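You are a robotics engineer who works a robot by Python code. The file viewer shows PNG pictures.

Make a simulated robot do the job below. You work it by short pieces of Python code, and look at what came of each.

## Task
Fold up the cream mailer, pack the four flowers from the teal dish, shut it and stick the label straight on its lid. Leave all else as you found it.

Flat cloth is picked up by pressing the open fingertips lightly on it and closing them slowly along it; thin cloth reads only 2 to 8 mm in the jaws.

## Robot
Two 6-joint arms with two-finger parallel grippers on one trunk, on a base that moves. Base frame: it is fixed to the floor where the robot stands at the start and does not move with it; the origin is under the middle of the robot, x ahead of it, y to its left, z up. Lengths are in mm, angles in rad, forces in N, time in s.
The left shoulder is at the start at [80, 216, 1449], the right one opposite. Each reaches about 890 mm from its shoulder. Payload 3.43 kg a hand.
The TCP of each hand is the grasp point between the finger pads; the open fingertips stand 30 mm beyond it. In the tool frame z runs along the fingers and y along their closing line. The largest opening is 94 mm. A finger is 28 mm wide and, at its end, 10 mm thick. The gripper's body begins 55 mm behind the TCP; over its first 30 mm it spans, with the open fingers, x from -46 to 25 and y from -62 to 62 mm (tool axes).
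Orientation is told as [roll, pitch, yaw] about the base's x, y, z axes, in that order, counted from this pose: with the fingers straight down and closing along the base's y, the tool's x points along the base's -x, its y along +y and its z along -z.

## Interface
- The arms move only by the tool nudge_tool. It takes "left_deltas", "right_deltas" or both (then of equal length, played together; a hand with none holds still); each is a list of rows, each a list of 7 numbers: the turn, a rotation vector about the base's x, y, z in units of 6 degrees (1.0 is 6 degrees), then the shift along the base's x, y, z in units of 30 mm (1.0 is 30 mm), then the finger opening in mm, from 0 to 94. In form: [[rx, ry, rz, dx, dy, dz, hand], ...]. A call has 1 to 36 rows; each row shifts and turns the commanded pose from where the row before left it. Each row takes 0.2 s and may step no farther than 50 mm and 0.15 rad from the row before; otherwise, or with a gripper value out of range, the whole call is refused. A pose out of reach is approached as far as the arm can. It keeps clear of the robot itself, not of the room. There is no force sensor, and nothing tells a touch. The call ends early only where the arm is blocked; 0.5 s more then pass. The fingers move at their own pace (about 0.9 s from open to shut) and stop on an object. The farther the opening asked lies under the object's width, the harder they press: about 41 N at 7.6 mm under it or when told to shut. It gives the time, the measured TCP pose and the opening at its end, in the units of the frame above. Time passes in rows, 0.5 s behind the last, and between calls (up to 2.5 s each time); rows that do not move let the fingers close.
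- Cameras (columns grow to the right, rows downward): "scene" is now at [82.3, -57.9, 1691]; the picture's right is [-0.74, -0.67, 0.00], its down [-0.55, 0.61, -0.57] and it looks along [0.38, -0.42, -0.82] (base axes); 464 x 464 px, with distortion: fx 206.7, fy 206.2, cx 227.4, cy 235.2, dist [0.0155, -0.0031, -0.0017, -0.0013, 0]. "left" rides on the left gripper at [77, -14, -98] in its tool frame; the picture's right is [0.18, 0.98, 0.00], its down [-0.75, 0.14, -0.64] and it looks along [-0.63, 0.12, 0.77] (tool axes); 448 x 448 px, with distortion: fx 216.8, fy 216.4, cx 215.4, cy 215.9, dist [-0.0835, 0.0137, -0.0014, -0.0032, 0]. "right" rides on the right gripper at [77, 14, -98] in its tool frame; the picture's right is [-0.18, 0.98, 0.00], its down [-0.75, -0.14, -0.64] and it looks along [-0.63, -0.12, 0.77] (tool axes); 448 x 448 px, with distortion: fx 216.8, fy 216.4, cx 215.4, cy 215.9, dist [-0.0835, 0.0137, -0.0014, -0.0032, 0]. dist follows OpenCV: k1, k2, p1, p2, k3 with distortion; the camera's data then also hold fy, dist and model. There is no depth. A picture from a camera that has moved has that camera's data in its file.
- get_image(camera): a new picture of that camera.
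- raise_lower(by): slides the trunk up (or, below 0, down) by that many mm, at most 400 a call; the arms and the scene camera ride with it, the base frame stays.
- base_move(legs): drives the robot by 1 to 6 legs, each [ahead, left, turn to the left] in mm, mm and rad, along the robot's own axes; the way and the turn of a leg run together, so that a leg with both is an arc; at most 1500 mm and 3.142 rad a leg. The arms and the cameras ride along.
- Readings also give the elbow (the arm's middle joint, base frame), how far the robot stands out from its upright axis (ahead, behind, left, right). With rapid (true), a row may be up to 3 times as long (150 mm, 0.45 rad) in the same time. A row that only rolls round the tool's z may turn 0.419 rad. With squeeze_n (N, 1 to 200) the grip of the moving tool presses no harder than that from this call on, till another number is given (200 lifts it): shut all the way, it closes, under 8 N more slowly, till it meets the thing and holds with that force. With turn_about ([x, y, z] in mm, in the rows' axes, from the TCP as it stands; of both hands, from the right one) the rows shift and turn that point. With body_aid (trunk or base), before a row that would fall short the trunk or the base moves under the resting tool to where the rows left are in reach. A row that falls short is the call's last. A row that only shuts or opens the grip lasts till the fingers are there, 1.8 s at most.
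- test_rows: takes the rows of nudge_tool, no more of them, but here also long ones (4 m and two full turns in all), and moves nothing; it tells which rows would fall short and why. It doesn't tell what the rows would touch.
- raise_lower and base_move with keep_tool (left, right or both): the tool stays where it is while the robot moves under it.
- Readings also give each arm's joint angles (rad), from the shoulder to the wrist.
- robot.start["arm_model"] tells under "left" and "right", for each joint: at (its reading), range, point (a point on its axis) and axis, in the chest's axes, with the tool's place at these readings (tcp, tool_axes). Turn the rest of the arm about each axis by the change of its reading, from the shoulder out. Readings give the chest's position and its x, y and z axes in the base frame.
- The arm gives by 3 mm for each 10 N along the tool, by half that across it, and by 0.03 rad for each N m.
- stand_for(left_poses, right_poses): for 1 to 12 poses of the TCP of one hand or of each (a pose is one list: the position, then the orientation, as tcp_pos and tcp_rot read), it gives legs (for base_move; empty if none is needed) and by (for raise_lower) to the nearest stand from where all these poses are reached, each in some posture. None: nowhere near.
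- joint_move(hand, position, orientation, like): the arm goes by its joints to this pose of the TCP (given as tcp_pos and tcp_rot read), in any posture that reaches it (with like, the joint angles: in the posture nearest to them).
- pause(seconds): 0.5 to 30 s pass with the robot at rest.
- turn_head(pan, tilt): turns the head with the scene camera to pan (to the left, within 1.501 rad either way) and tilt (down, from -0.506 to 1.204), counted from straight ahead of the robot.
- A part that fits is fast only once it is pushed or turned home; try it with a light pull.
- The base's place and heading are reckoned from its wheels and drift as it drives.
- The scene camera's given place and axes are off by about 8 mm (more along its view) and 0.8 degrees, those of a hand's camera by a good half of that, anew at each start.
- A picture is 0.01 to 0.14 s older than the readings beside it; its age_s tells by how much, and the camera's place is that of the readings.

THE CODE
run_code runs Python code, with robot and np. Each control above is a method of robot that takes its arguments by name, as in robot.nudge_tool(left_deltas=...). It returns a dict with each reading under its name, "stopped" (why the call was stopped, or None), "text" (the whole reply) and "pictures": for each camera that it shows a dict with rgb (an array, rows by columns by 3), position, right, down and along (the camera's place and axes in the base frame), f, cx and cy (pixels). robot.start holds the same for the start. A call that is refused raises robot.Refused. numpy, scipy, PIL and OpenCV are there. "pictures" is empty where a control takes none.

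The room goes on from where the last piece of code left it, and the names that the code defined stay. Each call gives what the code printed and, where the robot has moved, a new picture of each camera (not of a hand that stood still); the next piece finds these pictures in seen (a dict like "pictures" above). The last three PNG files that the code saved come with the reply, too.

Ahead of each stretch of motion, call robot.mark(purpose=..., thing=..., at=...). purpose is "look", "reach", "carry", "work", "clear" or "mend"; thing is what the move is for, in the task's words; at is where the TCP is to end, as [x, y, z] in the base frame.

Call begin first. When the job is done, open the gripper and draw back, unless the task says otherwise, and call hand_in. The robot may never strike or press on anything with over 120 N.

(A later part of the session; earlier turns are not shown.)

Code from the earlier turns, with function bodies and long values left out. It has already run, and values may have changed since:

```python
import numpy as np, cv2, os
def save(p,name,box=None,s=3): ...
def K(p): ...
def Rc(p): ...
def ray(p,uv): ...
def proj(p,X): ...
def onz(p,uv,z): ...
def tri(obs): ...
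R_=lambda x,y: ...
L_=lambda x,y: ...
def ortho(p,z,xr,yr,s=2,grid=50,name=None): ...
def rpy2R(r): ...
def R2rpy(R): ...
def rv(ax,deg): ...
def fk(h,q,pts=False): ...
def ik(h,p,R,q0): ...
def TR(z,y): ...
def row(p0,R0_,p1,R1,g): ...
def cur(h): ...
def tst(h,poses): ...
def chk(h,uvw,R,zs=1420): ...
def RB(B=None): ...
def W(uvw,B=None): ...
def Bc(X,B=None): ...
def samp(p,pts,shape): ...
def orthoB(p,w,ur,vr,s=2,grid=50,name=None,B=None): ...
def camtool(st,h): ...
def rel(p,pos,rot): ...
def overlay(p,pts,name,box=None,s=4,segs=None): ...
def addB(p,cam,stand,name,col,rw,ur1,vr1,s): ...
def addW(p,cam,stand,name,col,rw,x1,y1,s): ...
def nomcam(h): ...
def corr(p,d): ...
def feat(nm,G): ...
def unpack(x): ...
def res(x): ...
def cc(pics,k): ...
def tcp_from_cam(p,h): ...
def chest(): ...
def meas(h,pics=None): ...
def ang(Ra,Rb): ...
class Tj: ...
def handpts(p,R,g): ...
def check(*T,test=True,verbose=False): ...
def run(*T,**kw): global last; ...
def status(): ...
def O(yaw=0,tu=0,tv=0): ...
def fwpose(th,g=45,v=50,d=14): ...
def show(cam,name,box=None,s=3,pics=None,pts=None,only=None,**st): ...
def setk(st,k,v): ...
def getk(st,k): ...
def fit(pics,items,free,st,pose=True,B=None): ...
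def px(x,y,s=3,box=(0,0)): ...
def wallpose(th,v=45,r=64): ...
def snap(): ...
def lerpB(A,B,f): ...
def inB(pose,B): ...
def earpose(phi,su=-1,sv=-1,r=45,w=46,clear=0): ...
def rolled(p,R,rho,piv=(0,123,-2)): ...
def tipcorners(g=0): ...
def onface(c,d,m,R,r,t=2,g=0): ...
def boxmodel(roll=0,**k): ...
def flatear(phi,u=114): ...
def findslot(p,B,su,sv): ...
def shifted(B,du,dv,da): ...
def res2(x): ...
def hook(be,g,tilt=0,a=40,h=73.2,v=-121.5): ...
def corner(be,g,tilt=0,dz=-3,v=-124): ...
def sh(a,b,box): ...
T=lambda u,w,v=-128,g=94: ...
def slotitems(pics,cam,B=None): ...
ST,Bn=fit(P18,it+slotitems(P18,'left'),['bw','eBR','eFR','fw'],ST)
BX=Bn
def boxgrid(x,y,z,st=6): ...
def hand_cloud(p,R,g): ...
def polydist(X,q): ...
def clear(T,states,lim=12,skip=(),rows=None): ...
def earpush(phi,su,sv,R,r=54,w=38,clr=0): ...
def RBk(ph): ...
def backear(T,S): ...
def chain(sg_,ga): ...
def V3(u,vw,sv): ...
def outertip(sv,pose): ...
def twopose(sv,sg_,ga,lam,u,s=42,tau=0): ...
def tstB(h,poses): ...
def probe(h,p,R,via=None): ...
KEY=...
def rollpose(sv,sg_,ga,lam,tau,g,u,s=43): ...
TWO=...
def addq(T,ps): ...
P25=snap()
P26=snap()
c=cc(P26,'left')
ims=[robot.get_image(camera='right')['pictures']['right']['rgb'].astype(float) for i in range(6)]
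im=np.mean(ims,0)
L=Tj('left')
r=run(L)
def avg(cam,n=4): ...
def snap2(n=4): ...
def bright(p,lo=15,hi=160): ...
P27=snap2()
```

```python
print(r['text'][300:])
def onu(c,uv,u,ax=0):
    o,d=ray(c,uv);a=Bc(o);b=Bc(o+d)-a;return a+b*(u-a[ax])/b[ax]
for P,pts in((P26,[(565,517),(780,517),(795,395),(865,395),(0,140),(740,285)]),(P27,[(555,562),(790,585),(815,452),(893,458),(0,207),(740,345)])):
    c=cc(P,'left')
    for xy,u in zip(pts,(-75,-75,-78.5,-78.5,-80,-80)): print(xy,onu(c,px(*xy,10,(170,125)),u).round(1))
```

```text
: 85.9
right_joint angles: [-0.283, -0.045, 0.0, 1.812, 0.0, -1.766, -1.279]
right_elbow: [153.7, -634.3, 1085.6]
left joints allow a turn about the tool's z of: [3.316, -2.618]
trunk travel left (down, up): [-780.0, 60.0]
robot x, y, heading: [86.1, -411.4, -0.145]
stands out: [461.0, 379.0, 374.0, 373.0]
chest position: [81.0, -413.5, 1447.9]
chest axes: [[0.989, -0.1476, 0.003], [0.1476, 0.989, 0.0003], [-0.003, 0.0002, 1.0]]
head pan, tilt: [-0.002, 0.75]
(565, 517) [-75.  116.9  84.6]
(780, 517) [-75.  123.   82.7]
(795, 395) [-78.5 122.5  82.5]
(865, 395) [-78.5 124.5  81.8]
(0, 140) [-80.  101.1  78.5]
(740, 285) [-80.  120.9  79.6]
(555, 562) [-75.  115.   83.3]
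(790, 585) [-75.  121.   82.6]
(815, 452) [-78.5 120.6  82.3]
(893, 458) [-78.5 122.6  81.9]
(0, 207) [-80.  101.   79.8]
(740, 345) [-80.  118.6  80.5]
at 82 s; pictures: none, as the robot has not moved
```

```python
ST['sL']=(90,88,92)
def contact(sv,pose,ga=0):
    "angle of the straight flap that rests on the hand"
    p,R,g=pose;F,Bd=hand_cloud(p,R,g);X=np.vstack([F,Bd]);
    y=sv*X[:,1]-123;z=X[:,2]+1;rr=np.hypot(y,z);ok=(X[:,0]>-76)&(X[:,0]<76)&(rr<161)
    if not ok.any(): return None
    a=np.degrees(np.arctan2(z,y))+np.degrees(1/rr);i=np.where(ok)[0][np.argmax(a[ok])]
    return round(a[i],1),round(rr[i]),(R.T@(X[i]-p)).round(),X[i].round()
K2=[(89,8,54,6,78,-47,38),(89,20,53,6,75,-46,40),(89,32,52,6,71,-45,41),(88.5,45,50,6,66,-44,42)]
for k in KEY+K2:
    ps=rollpose(-1,*k);print(k,ps[0].round(),contact(-1,ps))
for k in TWO:
    ps=twopose(-1,*k);print(k,ps[0].round(1),round(ps[2],1),outertip(-1,ps).round())
import os;print(os.listdir('.'))
```

```text
(0, 0, 28, 8, 0, -70) [ -74. -294.  -14.] (np.float64(25.9), 161, array([-46.,  62., -55.]), array([ -36., -268.,   68.]))
(8, 5, 34, 7, 0, -70) [ -73. -291.   16.] (np.float64(10.3), 161, array([-14.,  14.,  -2.]), array([ -60., -281.,   27.]))
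(17, 10, 40, 6, 0, -70) [ -73. -281.   46.] (np.float64(21.8), 160, array([-14.,  14.,  -2.]), array([ -59., -272.,   58.]))
(26, 15, 45, 6, 0, -68) [ -71. -264.   72.] (np.float64(33.2), 159, array([-14.,  14.,  -2.]), array([ -57., -256.,   85.]))
(36, 22, 49, 6, 18, -62) [ -65. -248.   92.] (np.float64(45.6), 152, array([ 8., 23.,  3.]), array([ -73., -230.,  107.]))
(46, 29, 51, 6, 36, -58) [ -61. -231.  101.] (np.float64(57.3), 124, array([13., 27., 29.]), array([ -71., -191.,  103.]))
(55, 36, 53, 6, 54, -54) [ -57. -214.  103.] (np.float64(69.0), 123, array([13., 36., 29.]), array([ -67., -168.,  114.]))
(63, 44, 54, 6, 72, -50) [ -53. -197.  100.] (np.float64(79.4), 122, array([13., 45., 29.]), array([ -63., -146.,  119.]))
(71, 53, 54, 6, 78, -47) [ -50. -176.   98.] (np.float64(90.1), 120, array([13., 48., 29.]), array([ -60., -124.,  119.]))
(78, 63, 49, 6, 72, -44) [ -47. -156.  100.] (np.float64(100.0), 116, array([13., 45., 29.]), array([ -57., -104.,  114.]))
(84, 73, 41, 6, 63, -41) [ -44. -138.  102.] (np.float64(108.9), 112, array([13., 40., 29.]), array([-54., -88., 105.]))
(89, 8, 54, 6, 78, -47, 38) [ -50. -171.  102.] (np.float64(92.4), 124, array([13., 48., 29.]), array([ -60., -119.,  123.]))
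(89, 20, 53, 6, 75, -46, 40) [ -49. -162.  105.] (np.float64(96.4), 126, array([13., 46., 29.]), array([ -59., -110.,  124.]))
(89, 32, 52, 6, 71, -45, 41) [ -48. -153.  105.] (np.float64(100.4), 125, array([13., 44., 29.]), array([ -58., -102.,  122.]))
(88.5, 45, 50, 6, 66, -44, 42) [ -47. -144.  105.] (np.float64(104.2), 122, array([13., 42., 29.]), array([-57., -94., 118.]))
(88.5, 58, 46, -42, 43, 6) [ -45.1 -127.9  110.2] 55.6 [-42. 127.  71.]
(88.5, 70, 39, -40, 43, 5) [ -42.6 -122.7  106.7] 56.5 [-40. 127.  67.]
(88.5, 81, 32, -37, 43, 4) [ -39.1 -118.1  103.4] 55.7 [-37. 127.  64.]
(88.5, 92, 25, -34, 43, 3) [ -35.6 -114.2   99.6] 54.0 [-34. 127.  62.]
(88.5, 103, 17, -30, 43) [ -30.  -110.4   95.8] 51.3 [-30. 127.  61.]
(88.5, 114, 9, -27, 43) [ -27.  -107.3   91.9] 48.0 [-27. 127.  60.]
(88.5, 126, 2, -25, 43) [ -25.  -105.6   86.6] 43.8 [-25. 127.  57.]
(88.5, 138, 0, -25) [ -25.  -107.5   80.4] 37.7 [-25. 126.  52.]
(88.5, 150, 0, -25, 40) [ -25.  -111.2   75.8] 30.0 [-25. 126.  47.]
(88.5, 162, 0, -25, 34) [ -25.  -115.8   76.8] 20.8 [-25. 126.  48.]
(89, 172, 0, -25, 28) [ -25.  -118.7   80.2] 14.4 [-25. 126.  52.]
['now.json', '.link', '.new', 'a.png', '.mark', 'c.png', '.shown', 'printed.txt', 'pics', 'b.png']
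at 82 s; pictures: none, as the robot has not moved
```

```python
BXn=shifted(BX,0,60,0)
p0,R0r,g0=rollpose(-1,*KEY[0])
Rt=Tj('right')
Rt.add(np.array([-2.,-104,112]),None,86).add(np.array([-6.,-108,136]),None,70)
Rt.via([([-35,-140,150],O(62,2,5),40),([-62,-205,120],O(25,5,16),10),(p0+[-3,60-22,52],R0r,0)],v=36,w=.14)
L=Tj('left');L.add(np.array([-24.,119.5,29]),None,5).add(np.array([-24.,119.2,34.3]),None,5).wait(2)
L.via([([-24,119.2+60,34.3],None,5)],v=12);L.add(np.array([-24.,179.2,31.5]),None,5)
check(L,Rt)
ST2=dict(ST,eFR=97,eBR=97)
sts=[dict(ST2,B=shifted(BX,0,x[0][1]-119.2,0)) for x in L.L]
clear(Rt,sts,lim=20)
im=orthoB(cc(P27,'scene'),-2,(-140,140),(-480,340),1.5,name='a.png')
```

```text
rows 15
left ik err 0.0 maxdq 0.05 q6 -1.55..-1.52 q7 0.17..0.36 elbow min 1.59 step 12 0.000  minv(wrist/elbow) 119 low -6.0
right ik err 0.0 maxdq 0.13 q6 -1.89..-1.64 q7 -1.30..-0.58 elbow min 1.69 step 30 0.130  minv(wrist/elbow) -352 low 5.0
hand gap 121 at row 0
every row is in reach
0 [  -2. -102.   96.] f-eFR 0, f-eBR 0
1 [  -2. -104.  112.] f-eFR 8, f-eBR 8
15 [ -77. -256.   38.] f-iR 20
at 82 s; pictures: scene, a.png
```

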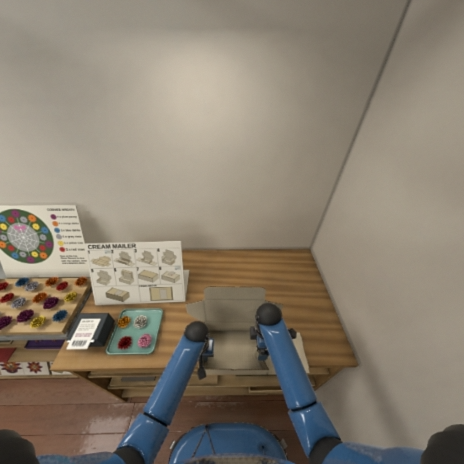

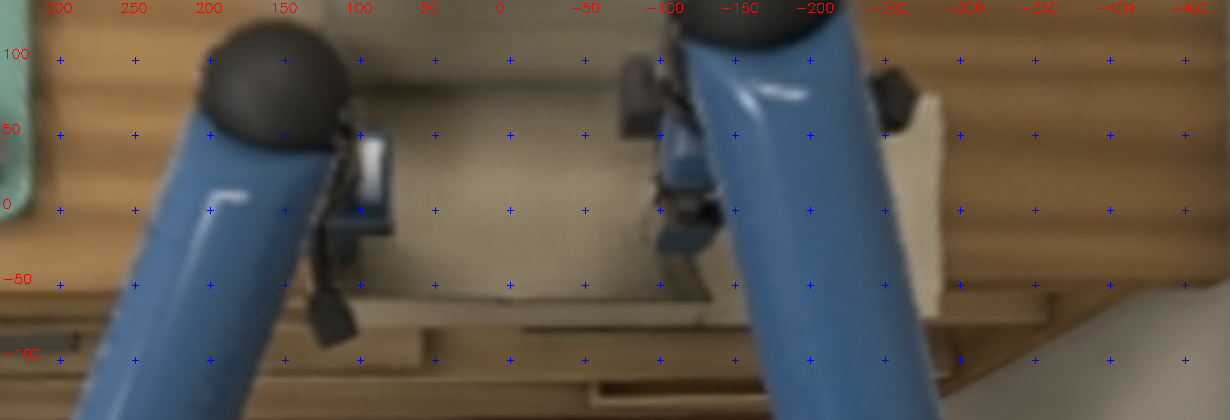

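```python
robot.mark(purpose='reach',thing='right side wall of the cream mailer',at=W(Rt.p).tolist())
r=run(L,Rt)
BX=BXn
P28=snap2()
ST.update(eFR=95,eBR=95)
show('right','a.png',None,2.4,pics=P28,**ST);show('left','b.png',None,2,pics=P28,**ST);show('scene','c.png',(150,260,330,400),6,pics=P28,**ST)
```

```text
t 85.3 chest z 1448.0
left at [-22.8 180.   35.2] dev [1.2 0.8 3.7] rot dev [-0.002 -0.008 -0.003] open 12.8
right at [ -76.4 -256.2   37.9] dev [ 0.5 -0.   0.3] rot dev [ 0.001 -0.002  0.004] open 0.1
at 85 s; pictures: scene, right, left, a.png, b.png, c.png
```

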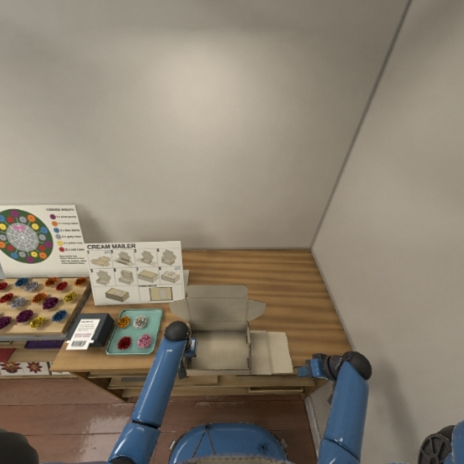

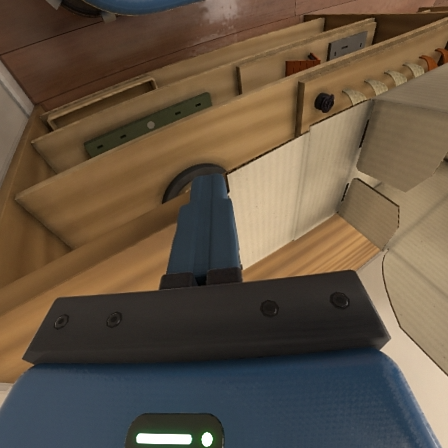

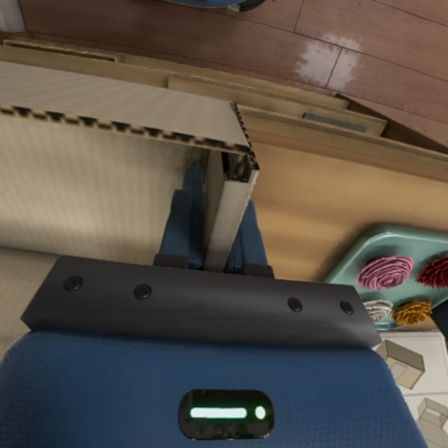

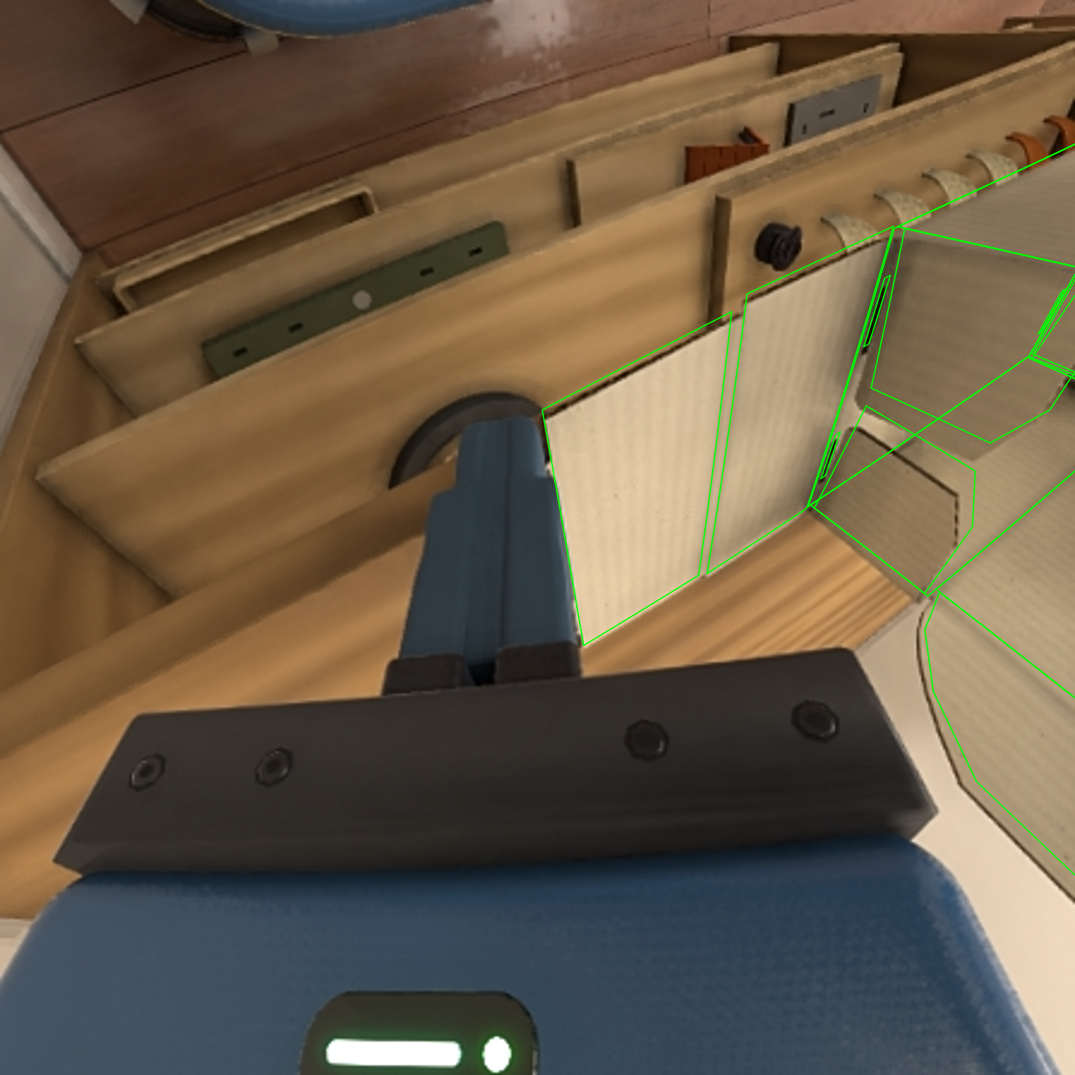

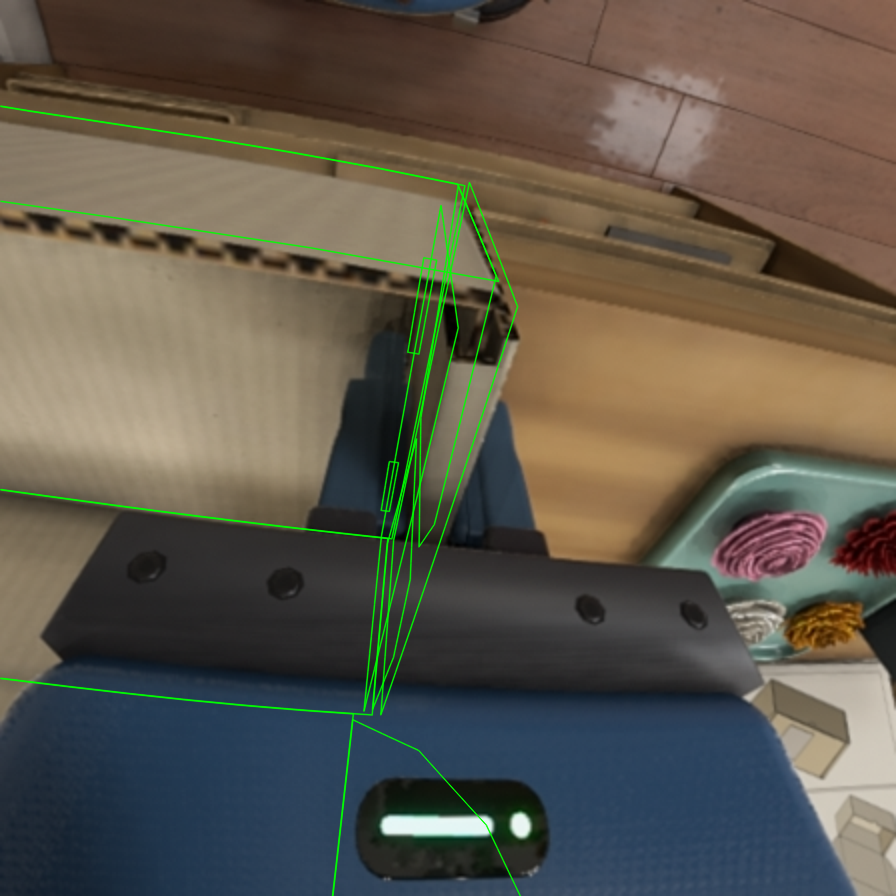

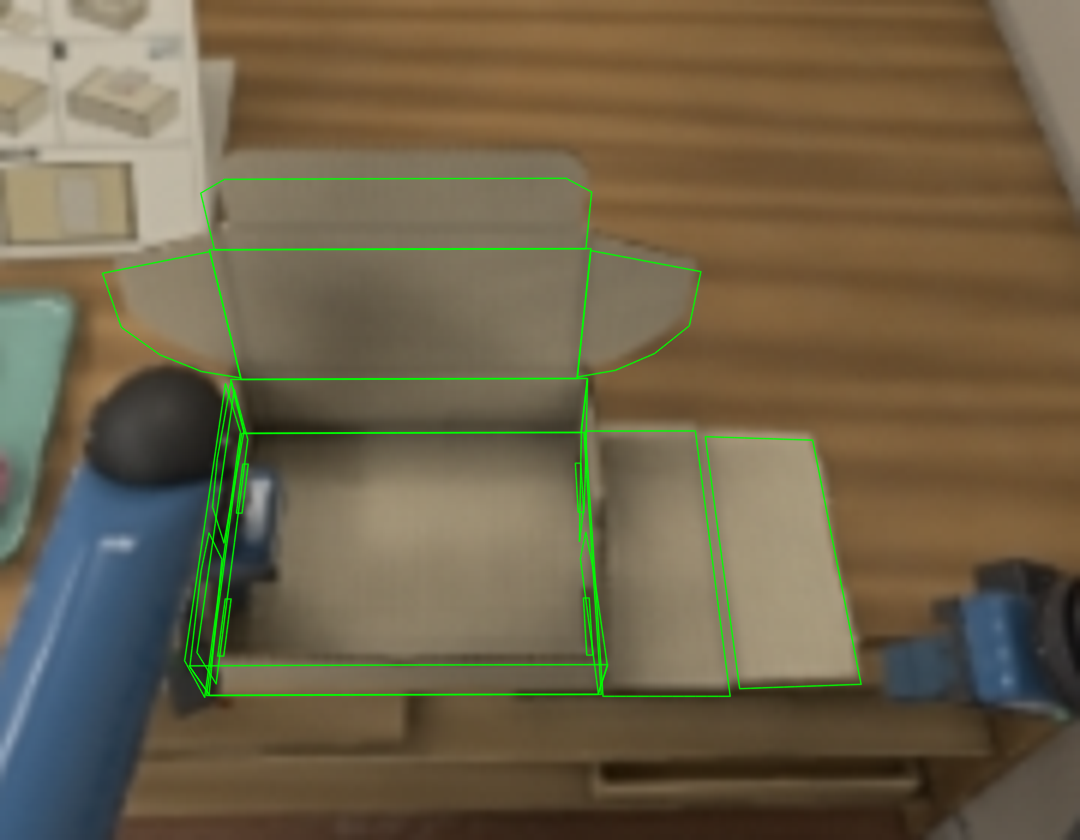

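```python
save(P28['right'],'a.png',(320,80,448,280),6);save(P28['right'],'b.png',(180,120,330,290),6)
orthoB(cc(P28,'right'),-2,(-120,100),(-380,-100),4,grid=20,name='c.png');
```

```text
at 85 s; pictures: a.png, b.png, c.png
```

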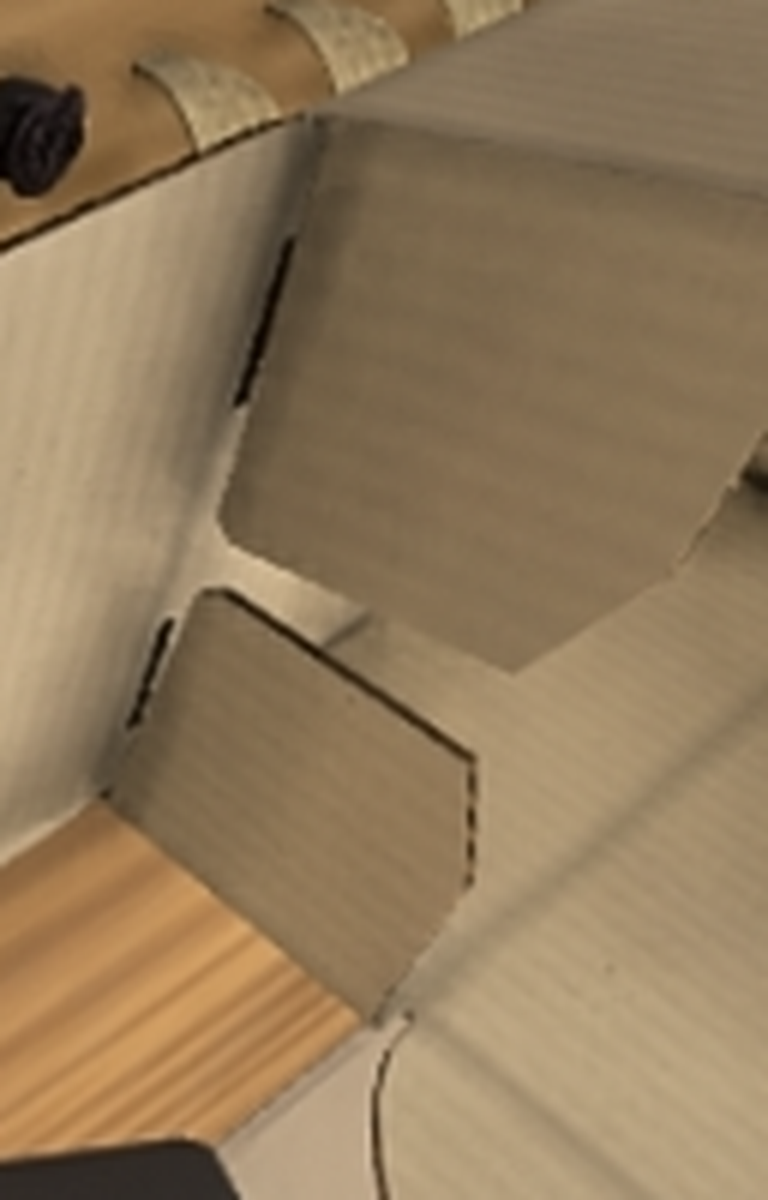

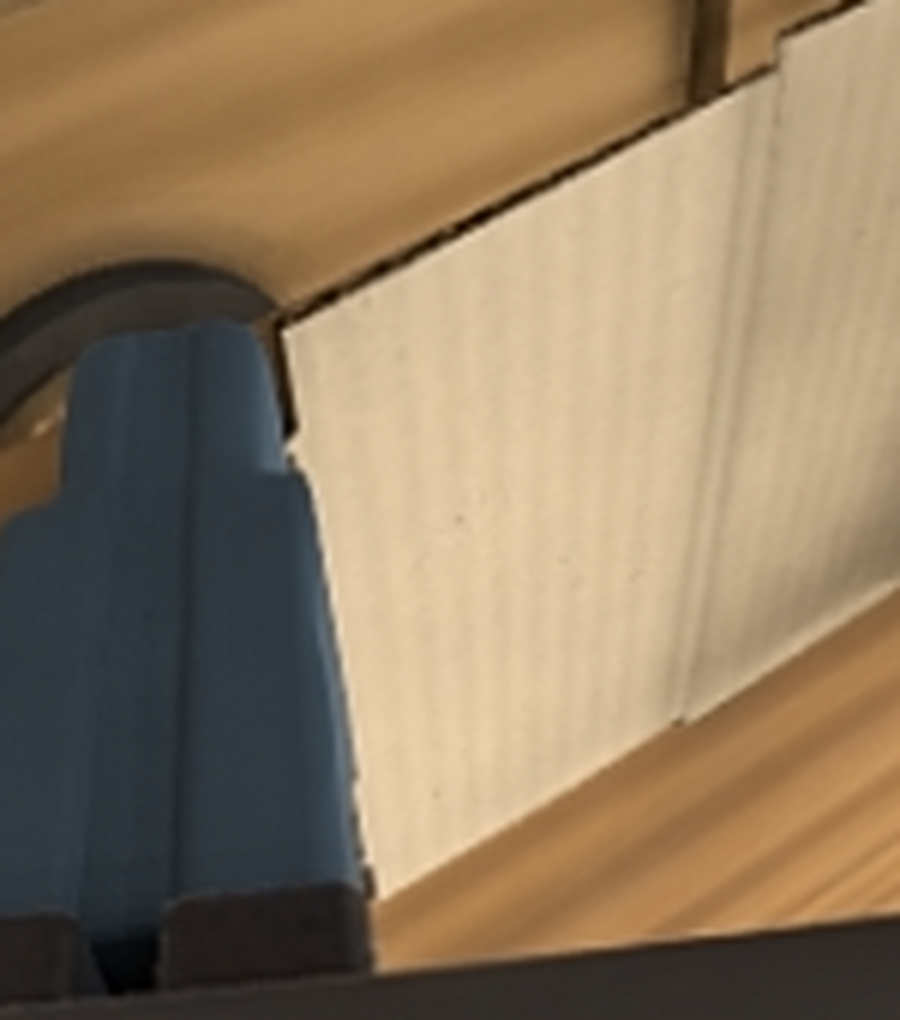

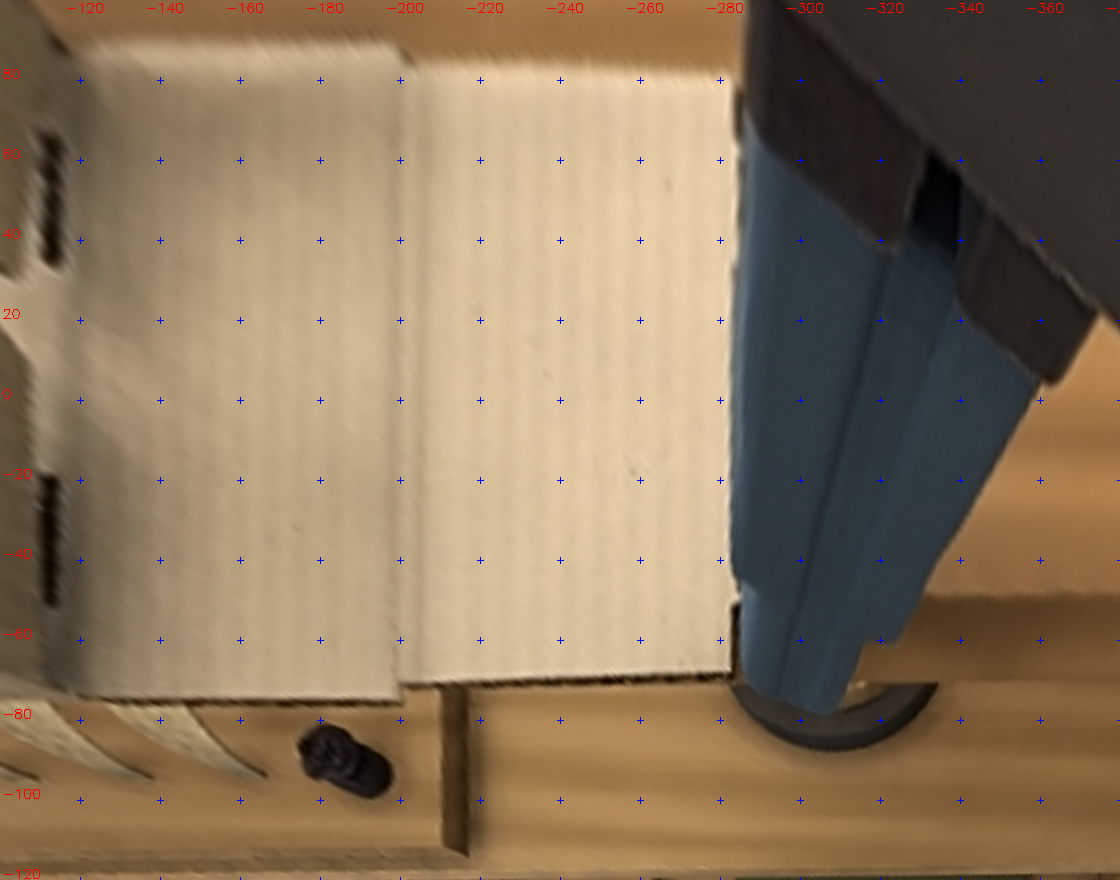

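```python
a=lambda x,y:px(x,y,6,(320,80));b=lambda x,y:px(x,y,6,(180,120))
items=[('right',b(287,328),'iR',1),('right',b(378,905),'iR',2),('right',b(782,42),'oR',1),('right',b(688,724),'oR',2),
('right',a(104,797),'oR',3),
('right',a(474,760),'eBR',2),('right',a(470,885),'eBR',3),('right',a(375,1022),'eBR',4),('right',a(230,595),'eBR',(1,2)),
('right',a(515,672),'eFR',2),('right',a(675,575),'eFR',3),('right',a(235,545),'eFR',(1,2)),('right',a(750,195),'fw',(0,1))]
s_,Bn=fit(P28,items,['eFR','eBR','bw','fw'],ST)
show('right','a.png',(200,60,448,330),4,pics=P28,B=Bn,**s_);show('left','b.png',(100,60,330,300),4,pics=P28,B=Bn,**s_);show('scene','c.png',(150,260,330,400),6,pics=P28,B=Bn,**s_)
```

```text
shift [3.5 0.2 0. ] turn 0.1 {'fw': np.float64(86.0), 'eFR': np.float64(85.0), 'eBR': np.float64(85.1), 'bw': np.float64(85.0), 'eBL': np.int64(88), 'eFL': np.int64(88), 'sL': array([90, 88, 92])} res [-1.1  0.1  0.5 -0.6  0.4 -0.4 -0.2 -0.3 -1.8  0.5 -0.   0.2  1.1  0.1  0.7 -0.6 -0.2  0.3  0.5  0.3  0.9  0.2 -0.4]
at 85 s; pictures: a.png, b.png, c.png
```

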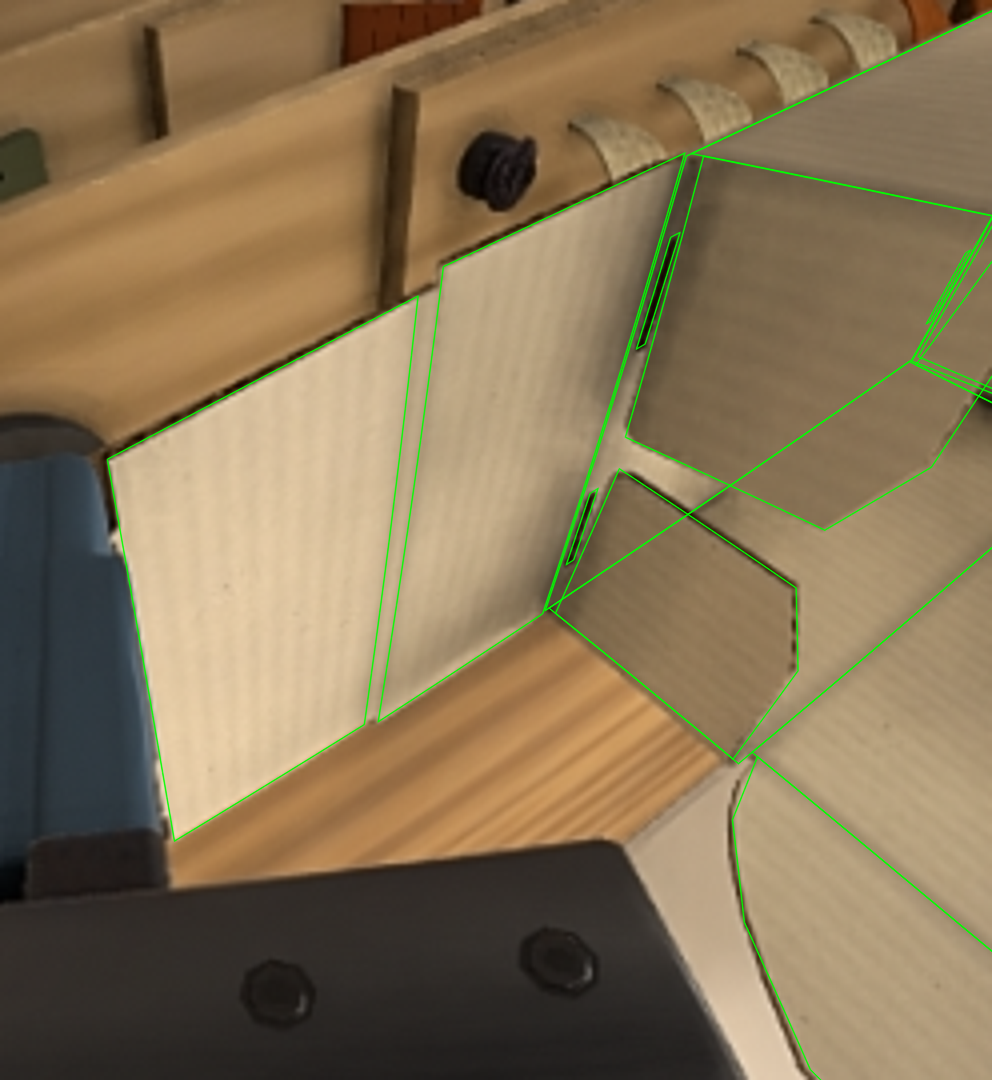

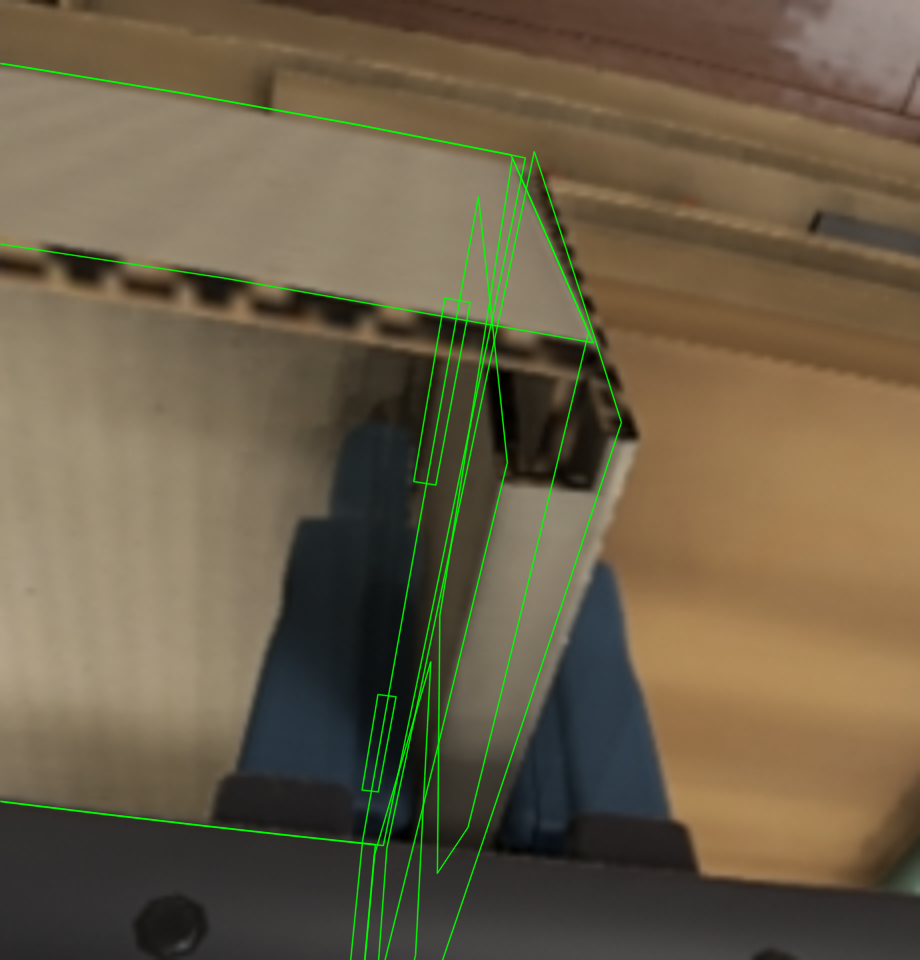

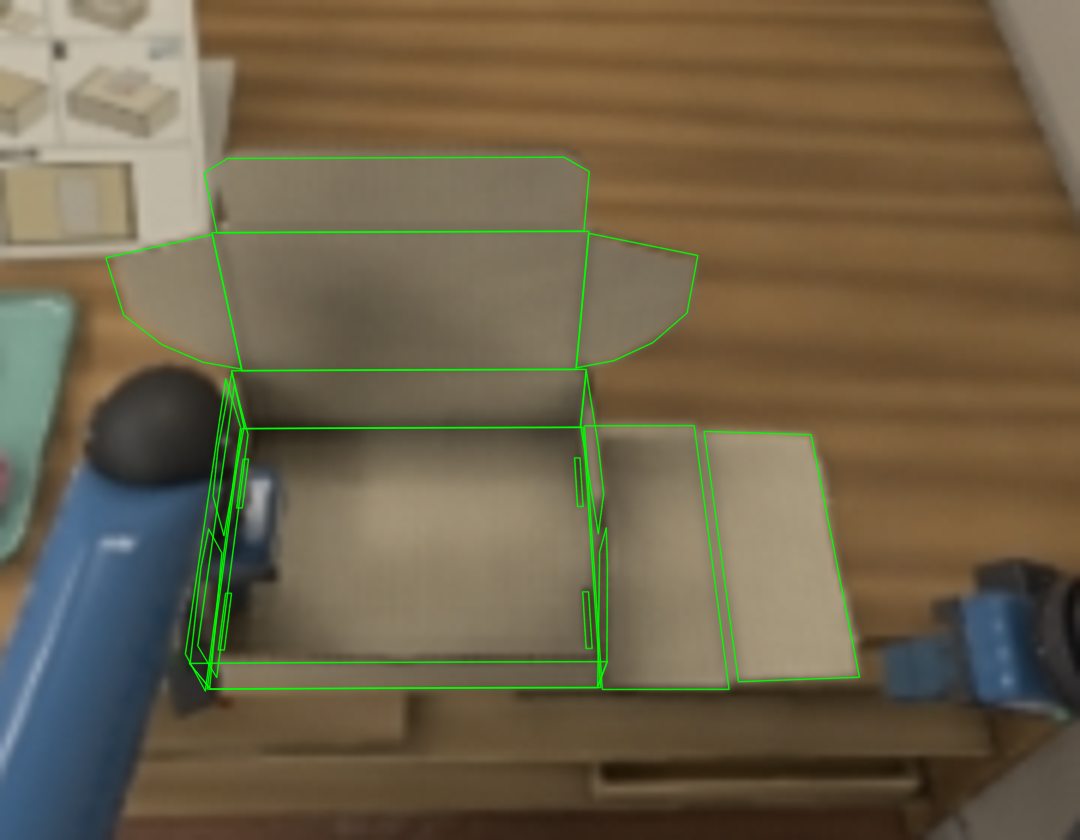

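```python
BX=Bn;ST.update(fw=86,bw=85,eFR=85,eBR=85)
Rt=Tj('right');print(Rt.p)
du=np.array([-2.,0,0])
p0,R0r,g0=rollpose(-1,*KEY[0])
Rt.add(p0+du+[-1,-19,28],R0r,0).add(p0+du+[0,-13,5],R0r,0).add(p0+du+[0,-7,-2],R0r,0).add(p0+du+[0,0,2],R0r,0)
sts=[ST]*5
for k in KEY[1:9]:
    p,R,g=rollpose(-1,*k);Rt.add(p+du*(k[0]<30),R,g);sts.append(dict(ST,sR=(contact(-1,(p,R,g))[0],0,0)))
check(Rt);clear(Rt,sts,lim=8)
# clearance to the table (edge at u=-52.5, w -32..-2) 
for i,x in enumerate(Rt.L[:7]):
    F=np.vstack(hand_cloud(*x));s=F[F[:,2]<0]
    print(i,x[0].round(),s[:,0].max().round(1) if len(s) else None, F[:,2].min().round())
```

```text
[ -80.682 -316.335   37.608]
rows 12
right ik err 0.0 maxdq 0.14 q6 -1.83..-1.46 q7 -0.62..-0.26 elbow min 1.50 step 32 0.106  minv(wrist/elbow) -412 low -49.0
hand gap 180 at row 12
every row is in reach
4 [ -76. -294.  -12.] f-iR 2
5 [ -75. -291.   16.] f-iR 2
6 [ -75. -281.   46.] f-iR 2
7 [ -73. -264.   72.] f-iR 2
8 [ -65. -248.   92.] f-iR 2
9 [ -61. -231.  101.] f-iR 1
10 [ -57. -214.  103.] f-iR 1
11 [ -53. -197.  100.] f-iR 1
12 [ -50. -176.   98.] f-iR 1
0 [ -81. -316.   38.] None 6.0
1 [ -77. -313.   14.] -59.5 -18.0
2 [ -76. -307.   -9.] -58.5 -41.0
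3 [ -76. -301.  -16.] -58.5 -48.0
4 [ -76. -294.  -12.] -58.5 -44.0
5 [ -75. -291.   16.] -58.5 -15.0
6 [ -75. -281.   46.] None 17.0
at 85 s; pictures: scene
```

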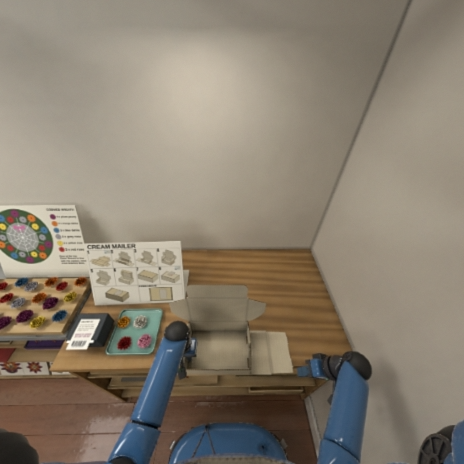

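```python
robot.mark(purpose='work',thing='right side wall of the cream mailer, raised',at=W(Rt.p).tolist())
r=run(Rt)
P29=snap2()
ST['sR']=(89,0,0)
show('right','a.png',None,2.4,pics=P29,**ST);show('scene','c.png',(150,260,330,400),6,pics=P29,**ST)
```

```text
t 88.1 chest z 1448.0
left at [-25.7 120.2  35.1] dev [1.6 1.2 3.6] rot dev [-0.002 -0.001  0.006] open 12.8
right at [ -48.7 -176.6   99.3] dev [ 1.3 -0.2  1.7] rot dev [-0.003  0.006  0.007] open 78.3
at 88 s; pictures: scene, right, a.png, c.png
```

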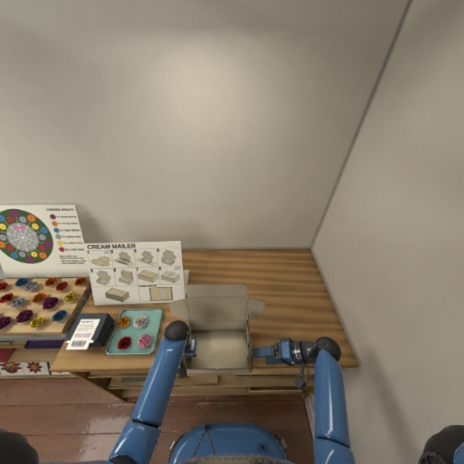

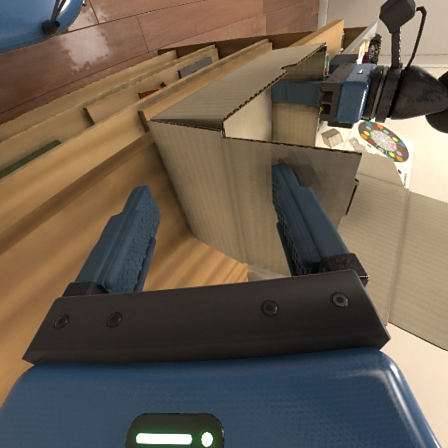

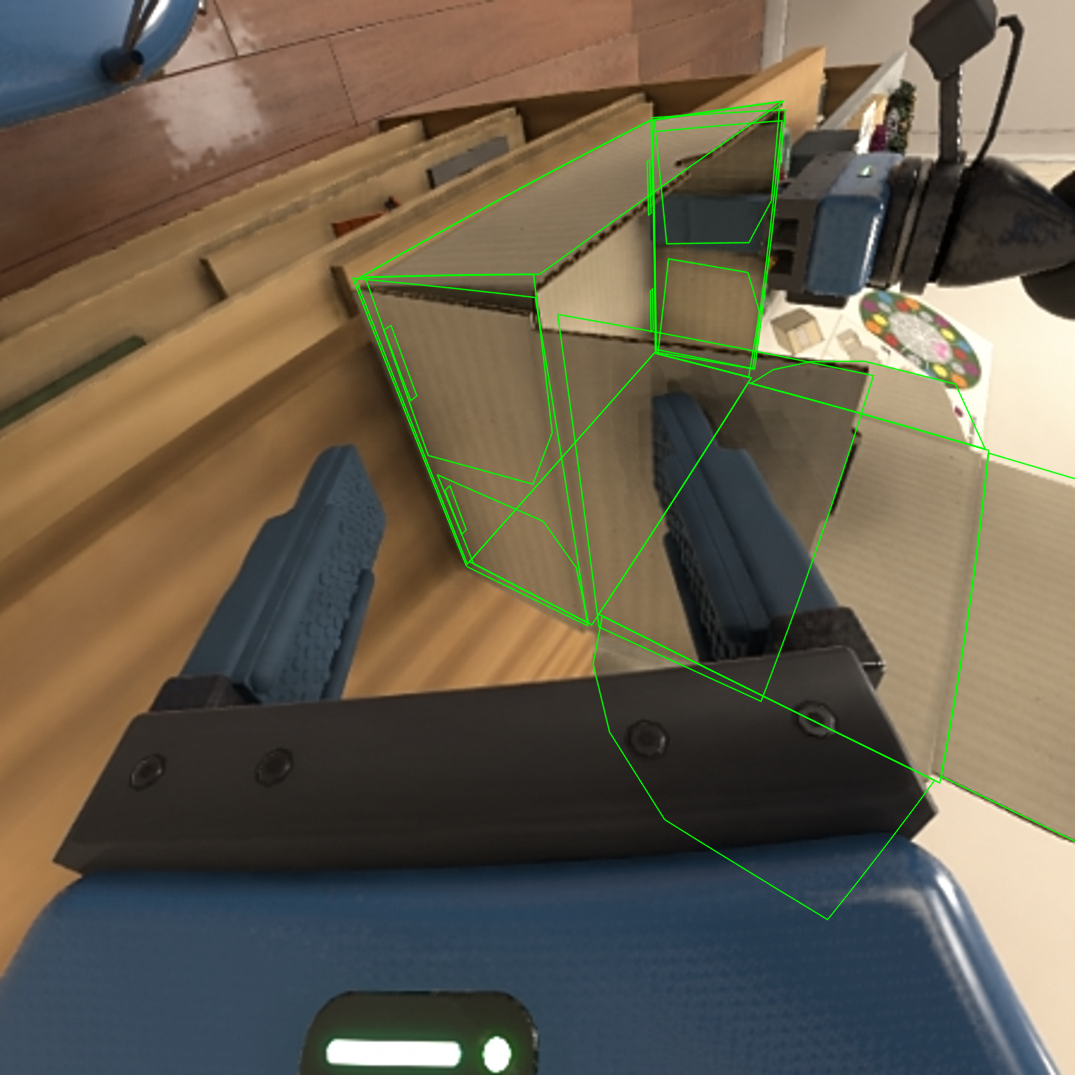

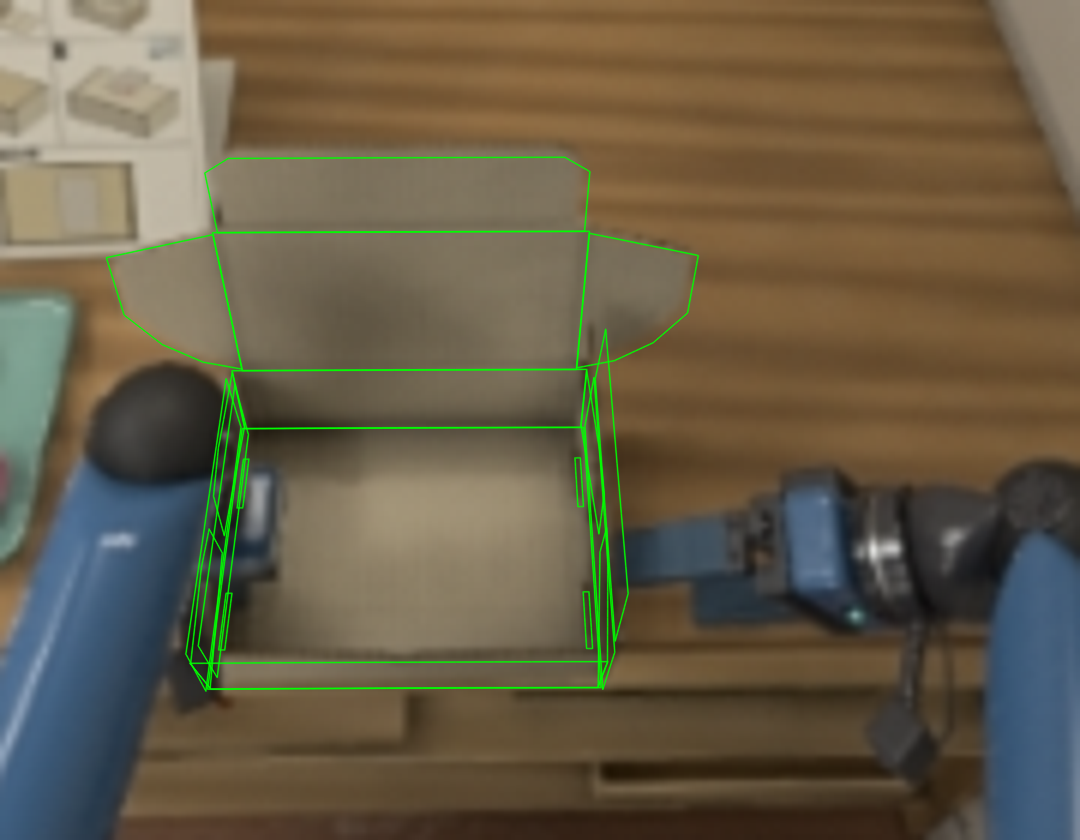

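```python
Rt=Tj('right');sts=[ST]
for k in K2[1:]:
    Rt.add(*rollpose(-1,*k));sts.append(dict(ST,sR=(89,k[1]/2,k[1]/2)))
TW2=TWO[:6]+[(88.5,126,2,-25,46),(88.5,137,0,-25,52),(88.5,147,0,-25,59),(88.5,156,0,-25,66)]
for k in TW2:
    p,R,g=twopose(-1,*k);e=0 if k[1]<120 else (1.5 if k[1]<130 else 3)
    Rt.add(p+[0,-e/2,0],R,g+e);sts.append(dict(ST,sR=(89,k[1]/2,k[1]/2)))
    print(k,Rt.p.round(1),round(Rt.g,1),outertip(-1,Rt.L[-1]).round(1))
check(Rt);clear(Rt,sts,lim=8)
```

```text
(88.5, 58, 46, -42, 43, 6) [ -45.1 -127.9  110.2] 55.6 [-42.2 126.8  70.6]
(88.5, 70, 39, -40, 43, 5) [ -42.6 -122.7  106.7] 56.5 [-40.1 126.8  66.8]
(88.5, 81, 32, -37, 43, 4) [ -39.1 -118.1  103.4] 55.7 [-37.1 126.7  64.5]
(88.5, 92, 25, -34, 43, 3) [ -35.6 -114.2   99.6] 54.0 [-34.1 126.6  62.4]
(88.5, 103, 17, -30, 43) [ -30.  -110.4   95.8] 51.3 [-30.  126.6  61. ]
(88.5, 114, 9, -27, 43) [ -27.  -107.3   91.9] 48.0 [-27.  126.6  60. ]
(88.5, 126, 2, -25, 46) [ -25.  -105.1   84.8] 47.7 [-25.  128.   55.5]
(88.5, 137, 0, -25, 52) [ -25.  -105.2   73.8] 48.0 [-25.  129.2  45.3]
(88.5, 147, 0, -25, 59) [ -25.  -106.3   61.5] 45.1 [-25.  128.9  33. ]
(88.5, 156, 0, -25, 66) [ -25.  -108.5   49.8] 40.0 [-25.  128.6  21.3]
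rows 13
right ik err 0.0 maxdq 0.14 q6 -1.70..-1.51 q7 -0.26..0.47 elbow min 1.65 step 17 0.149  minv(wrist/elbow) -341 low 19.8
hand gap 101 at row 11
every row is in reach
0 [ -50. -176.   98.] f-iR 0
1 [ -49. -162.  105.] f-iR 0
2 [ -48. -153.  105.] f-iR 1
3 [ -47. -144.  105.] f-iR 2
4 [ -45. -128.  110.] f-eFR 3, f-oR 1, f-iR 2
5 [ -43. -123.  107.] f-eFR 2, f-oR 2, f-iR 2
6 [ -39. -118.  103.] f-eFR 2, f-oR 2, f-iR 2
7 [ -36. -114.  100.] f-eFR 1, f-oR 2, f-iR 2
8 [ -30. -110.   96.] f-eFR 1, f-oR 2, f-iR 2
9 [ -27. -107.   92.] f-eFR 0, f-oR 2, f-iR 2
10 [ -25. -105.   85.] f-eFR 2, f-oR 4, f-iR 2
11 [ -25. -105.   74.] f-eFR 3, f-oR 5, f-iR 2
12 [ -25. -106.   61.] f-eFR 3, f-oR 5, f-iR 2
13 [ -25. -109.   50.] f-eFR 2, f-oR 4, f-iR 2
at 88 s; pictures: scene
```

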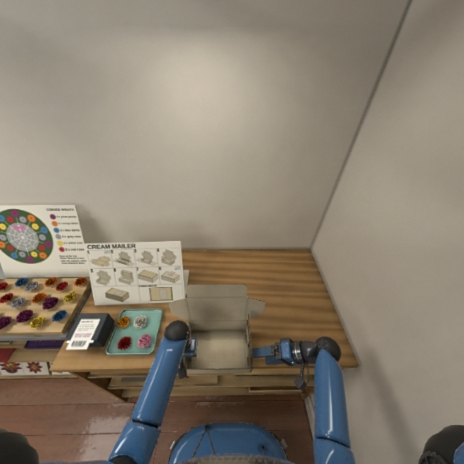

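```python
gs={4:56,5:56,6:56,7:52.5,8:52.5,9:48,10:48,11:48,12:44.8,13:40}
R2=Tj('right')
for i,(p,R,g) in enumerate(Rt.L):
    if i==0: continue
    R2.add(p,R,gs.get(i,g))
    if i==11: break
rest=[(p,R,gs[i]) for i,(p,R,g) in enumerate(Rt.L) if i>11]
robot.mark(purpose='work',thing='right side wall of the cream mailer, rolled in',at=W(R2.p).tolist())
r=run(R2)
P30=snap2()
ST['sR']=(89,68,68)
show('right','a.png',(60,30,360,300),3.5,pics=P30,**ST);show('scene','c.png',(150,260,330,400),6,pics=P30,**ST)
```

```text
t 90.9 chest z 1447.9
left at [-25.1 121.   35.2] dev [2.2 1.9 3.7] rot dev [-0.002  0.001  0.006] open 12.8
right at [ -23.7 -104.5   75.3] dev [1.3 0.6 1.4] rot dev [-0.001 -0.002  0.003] open 48.0
at 91 s; pictures: scene, right, a.png, c.png
```

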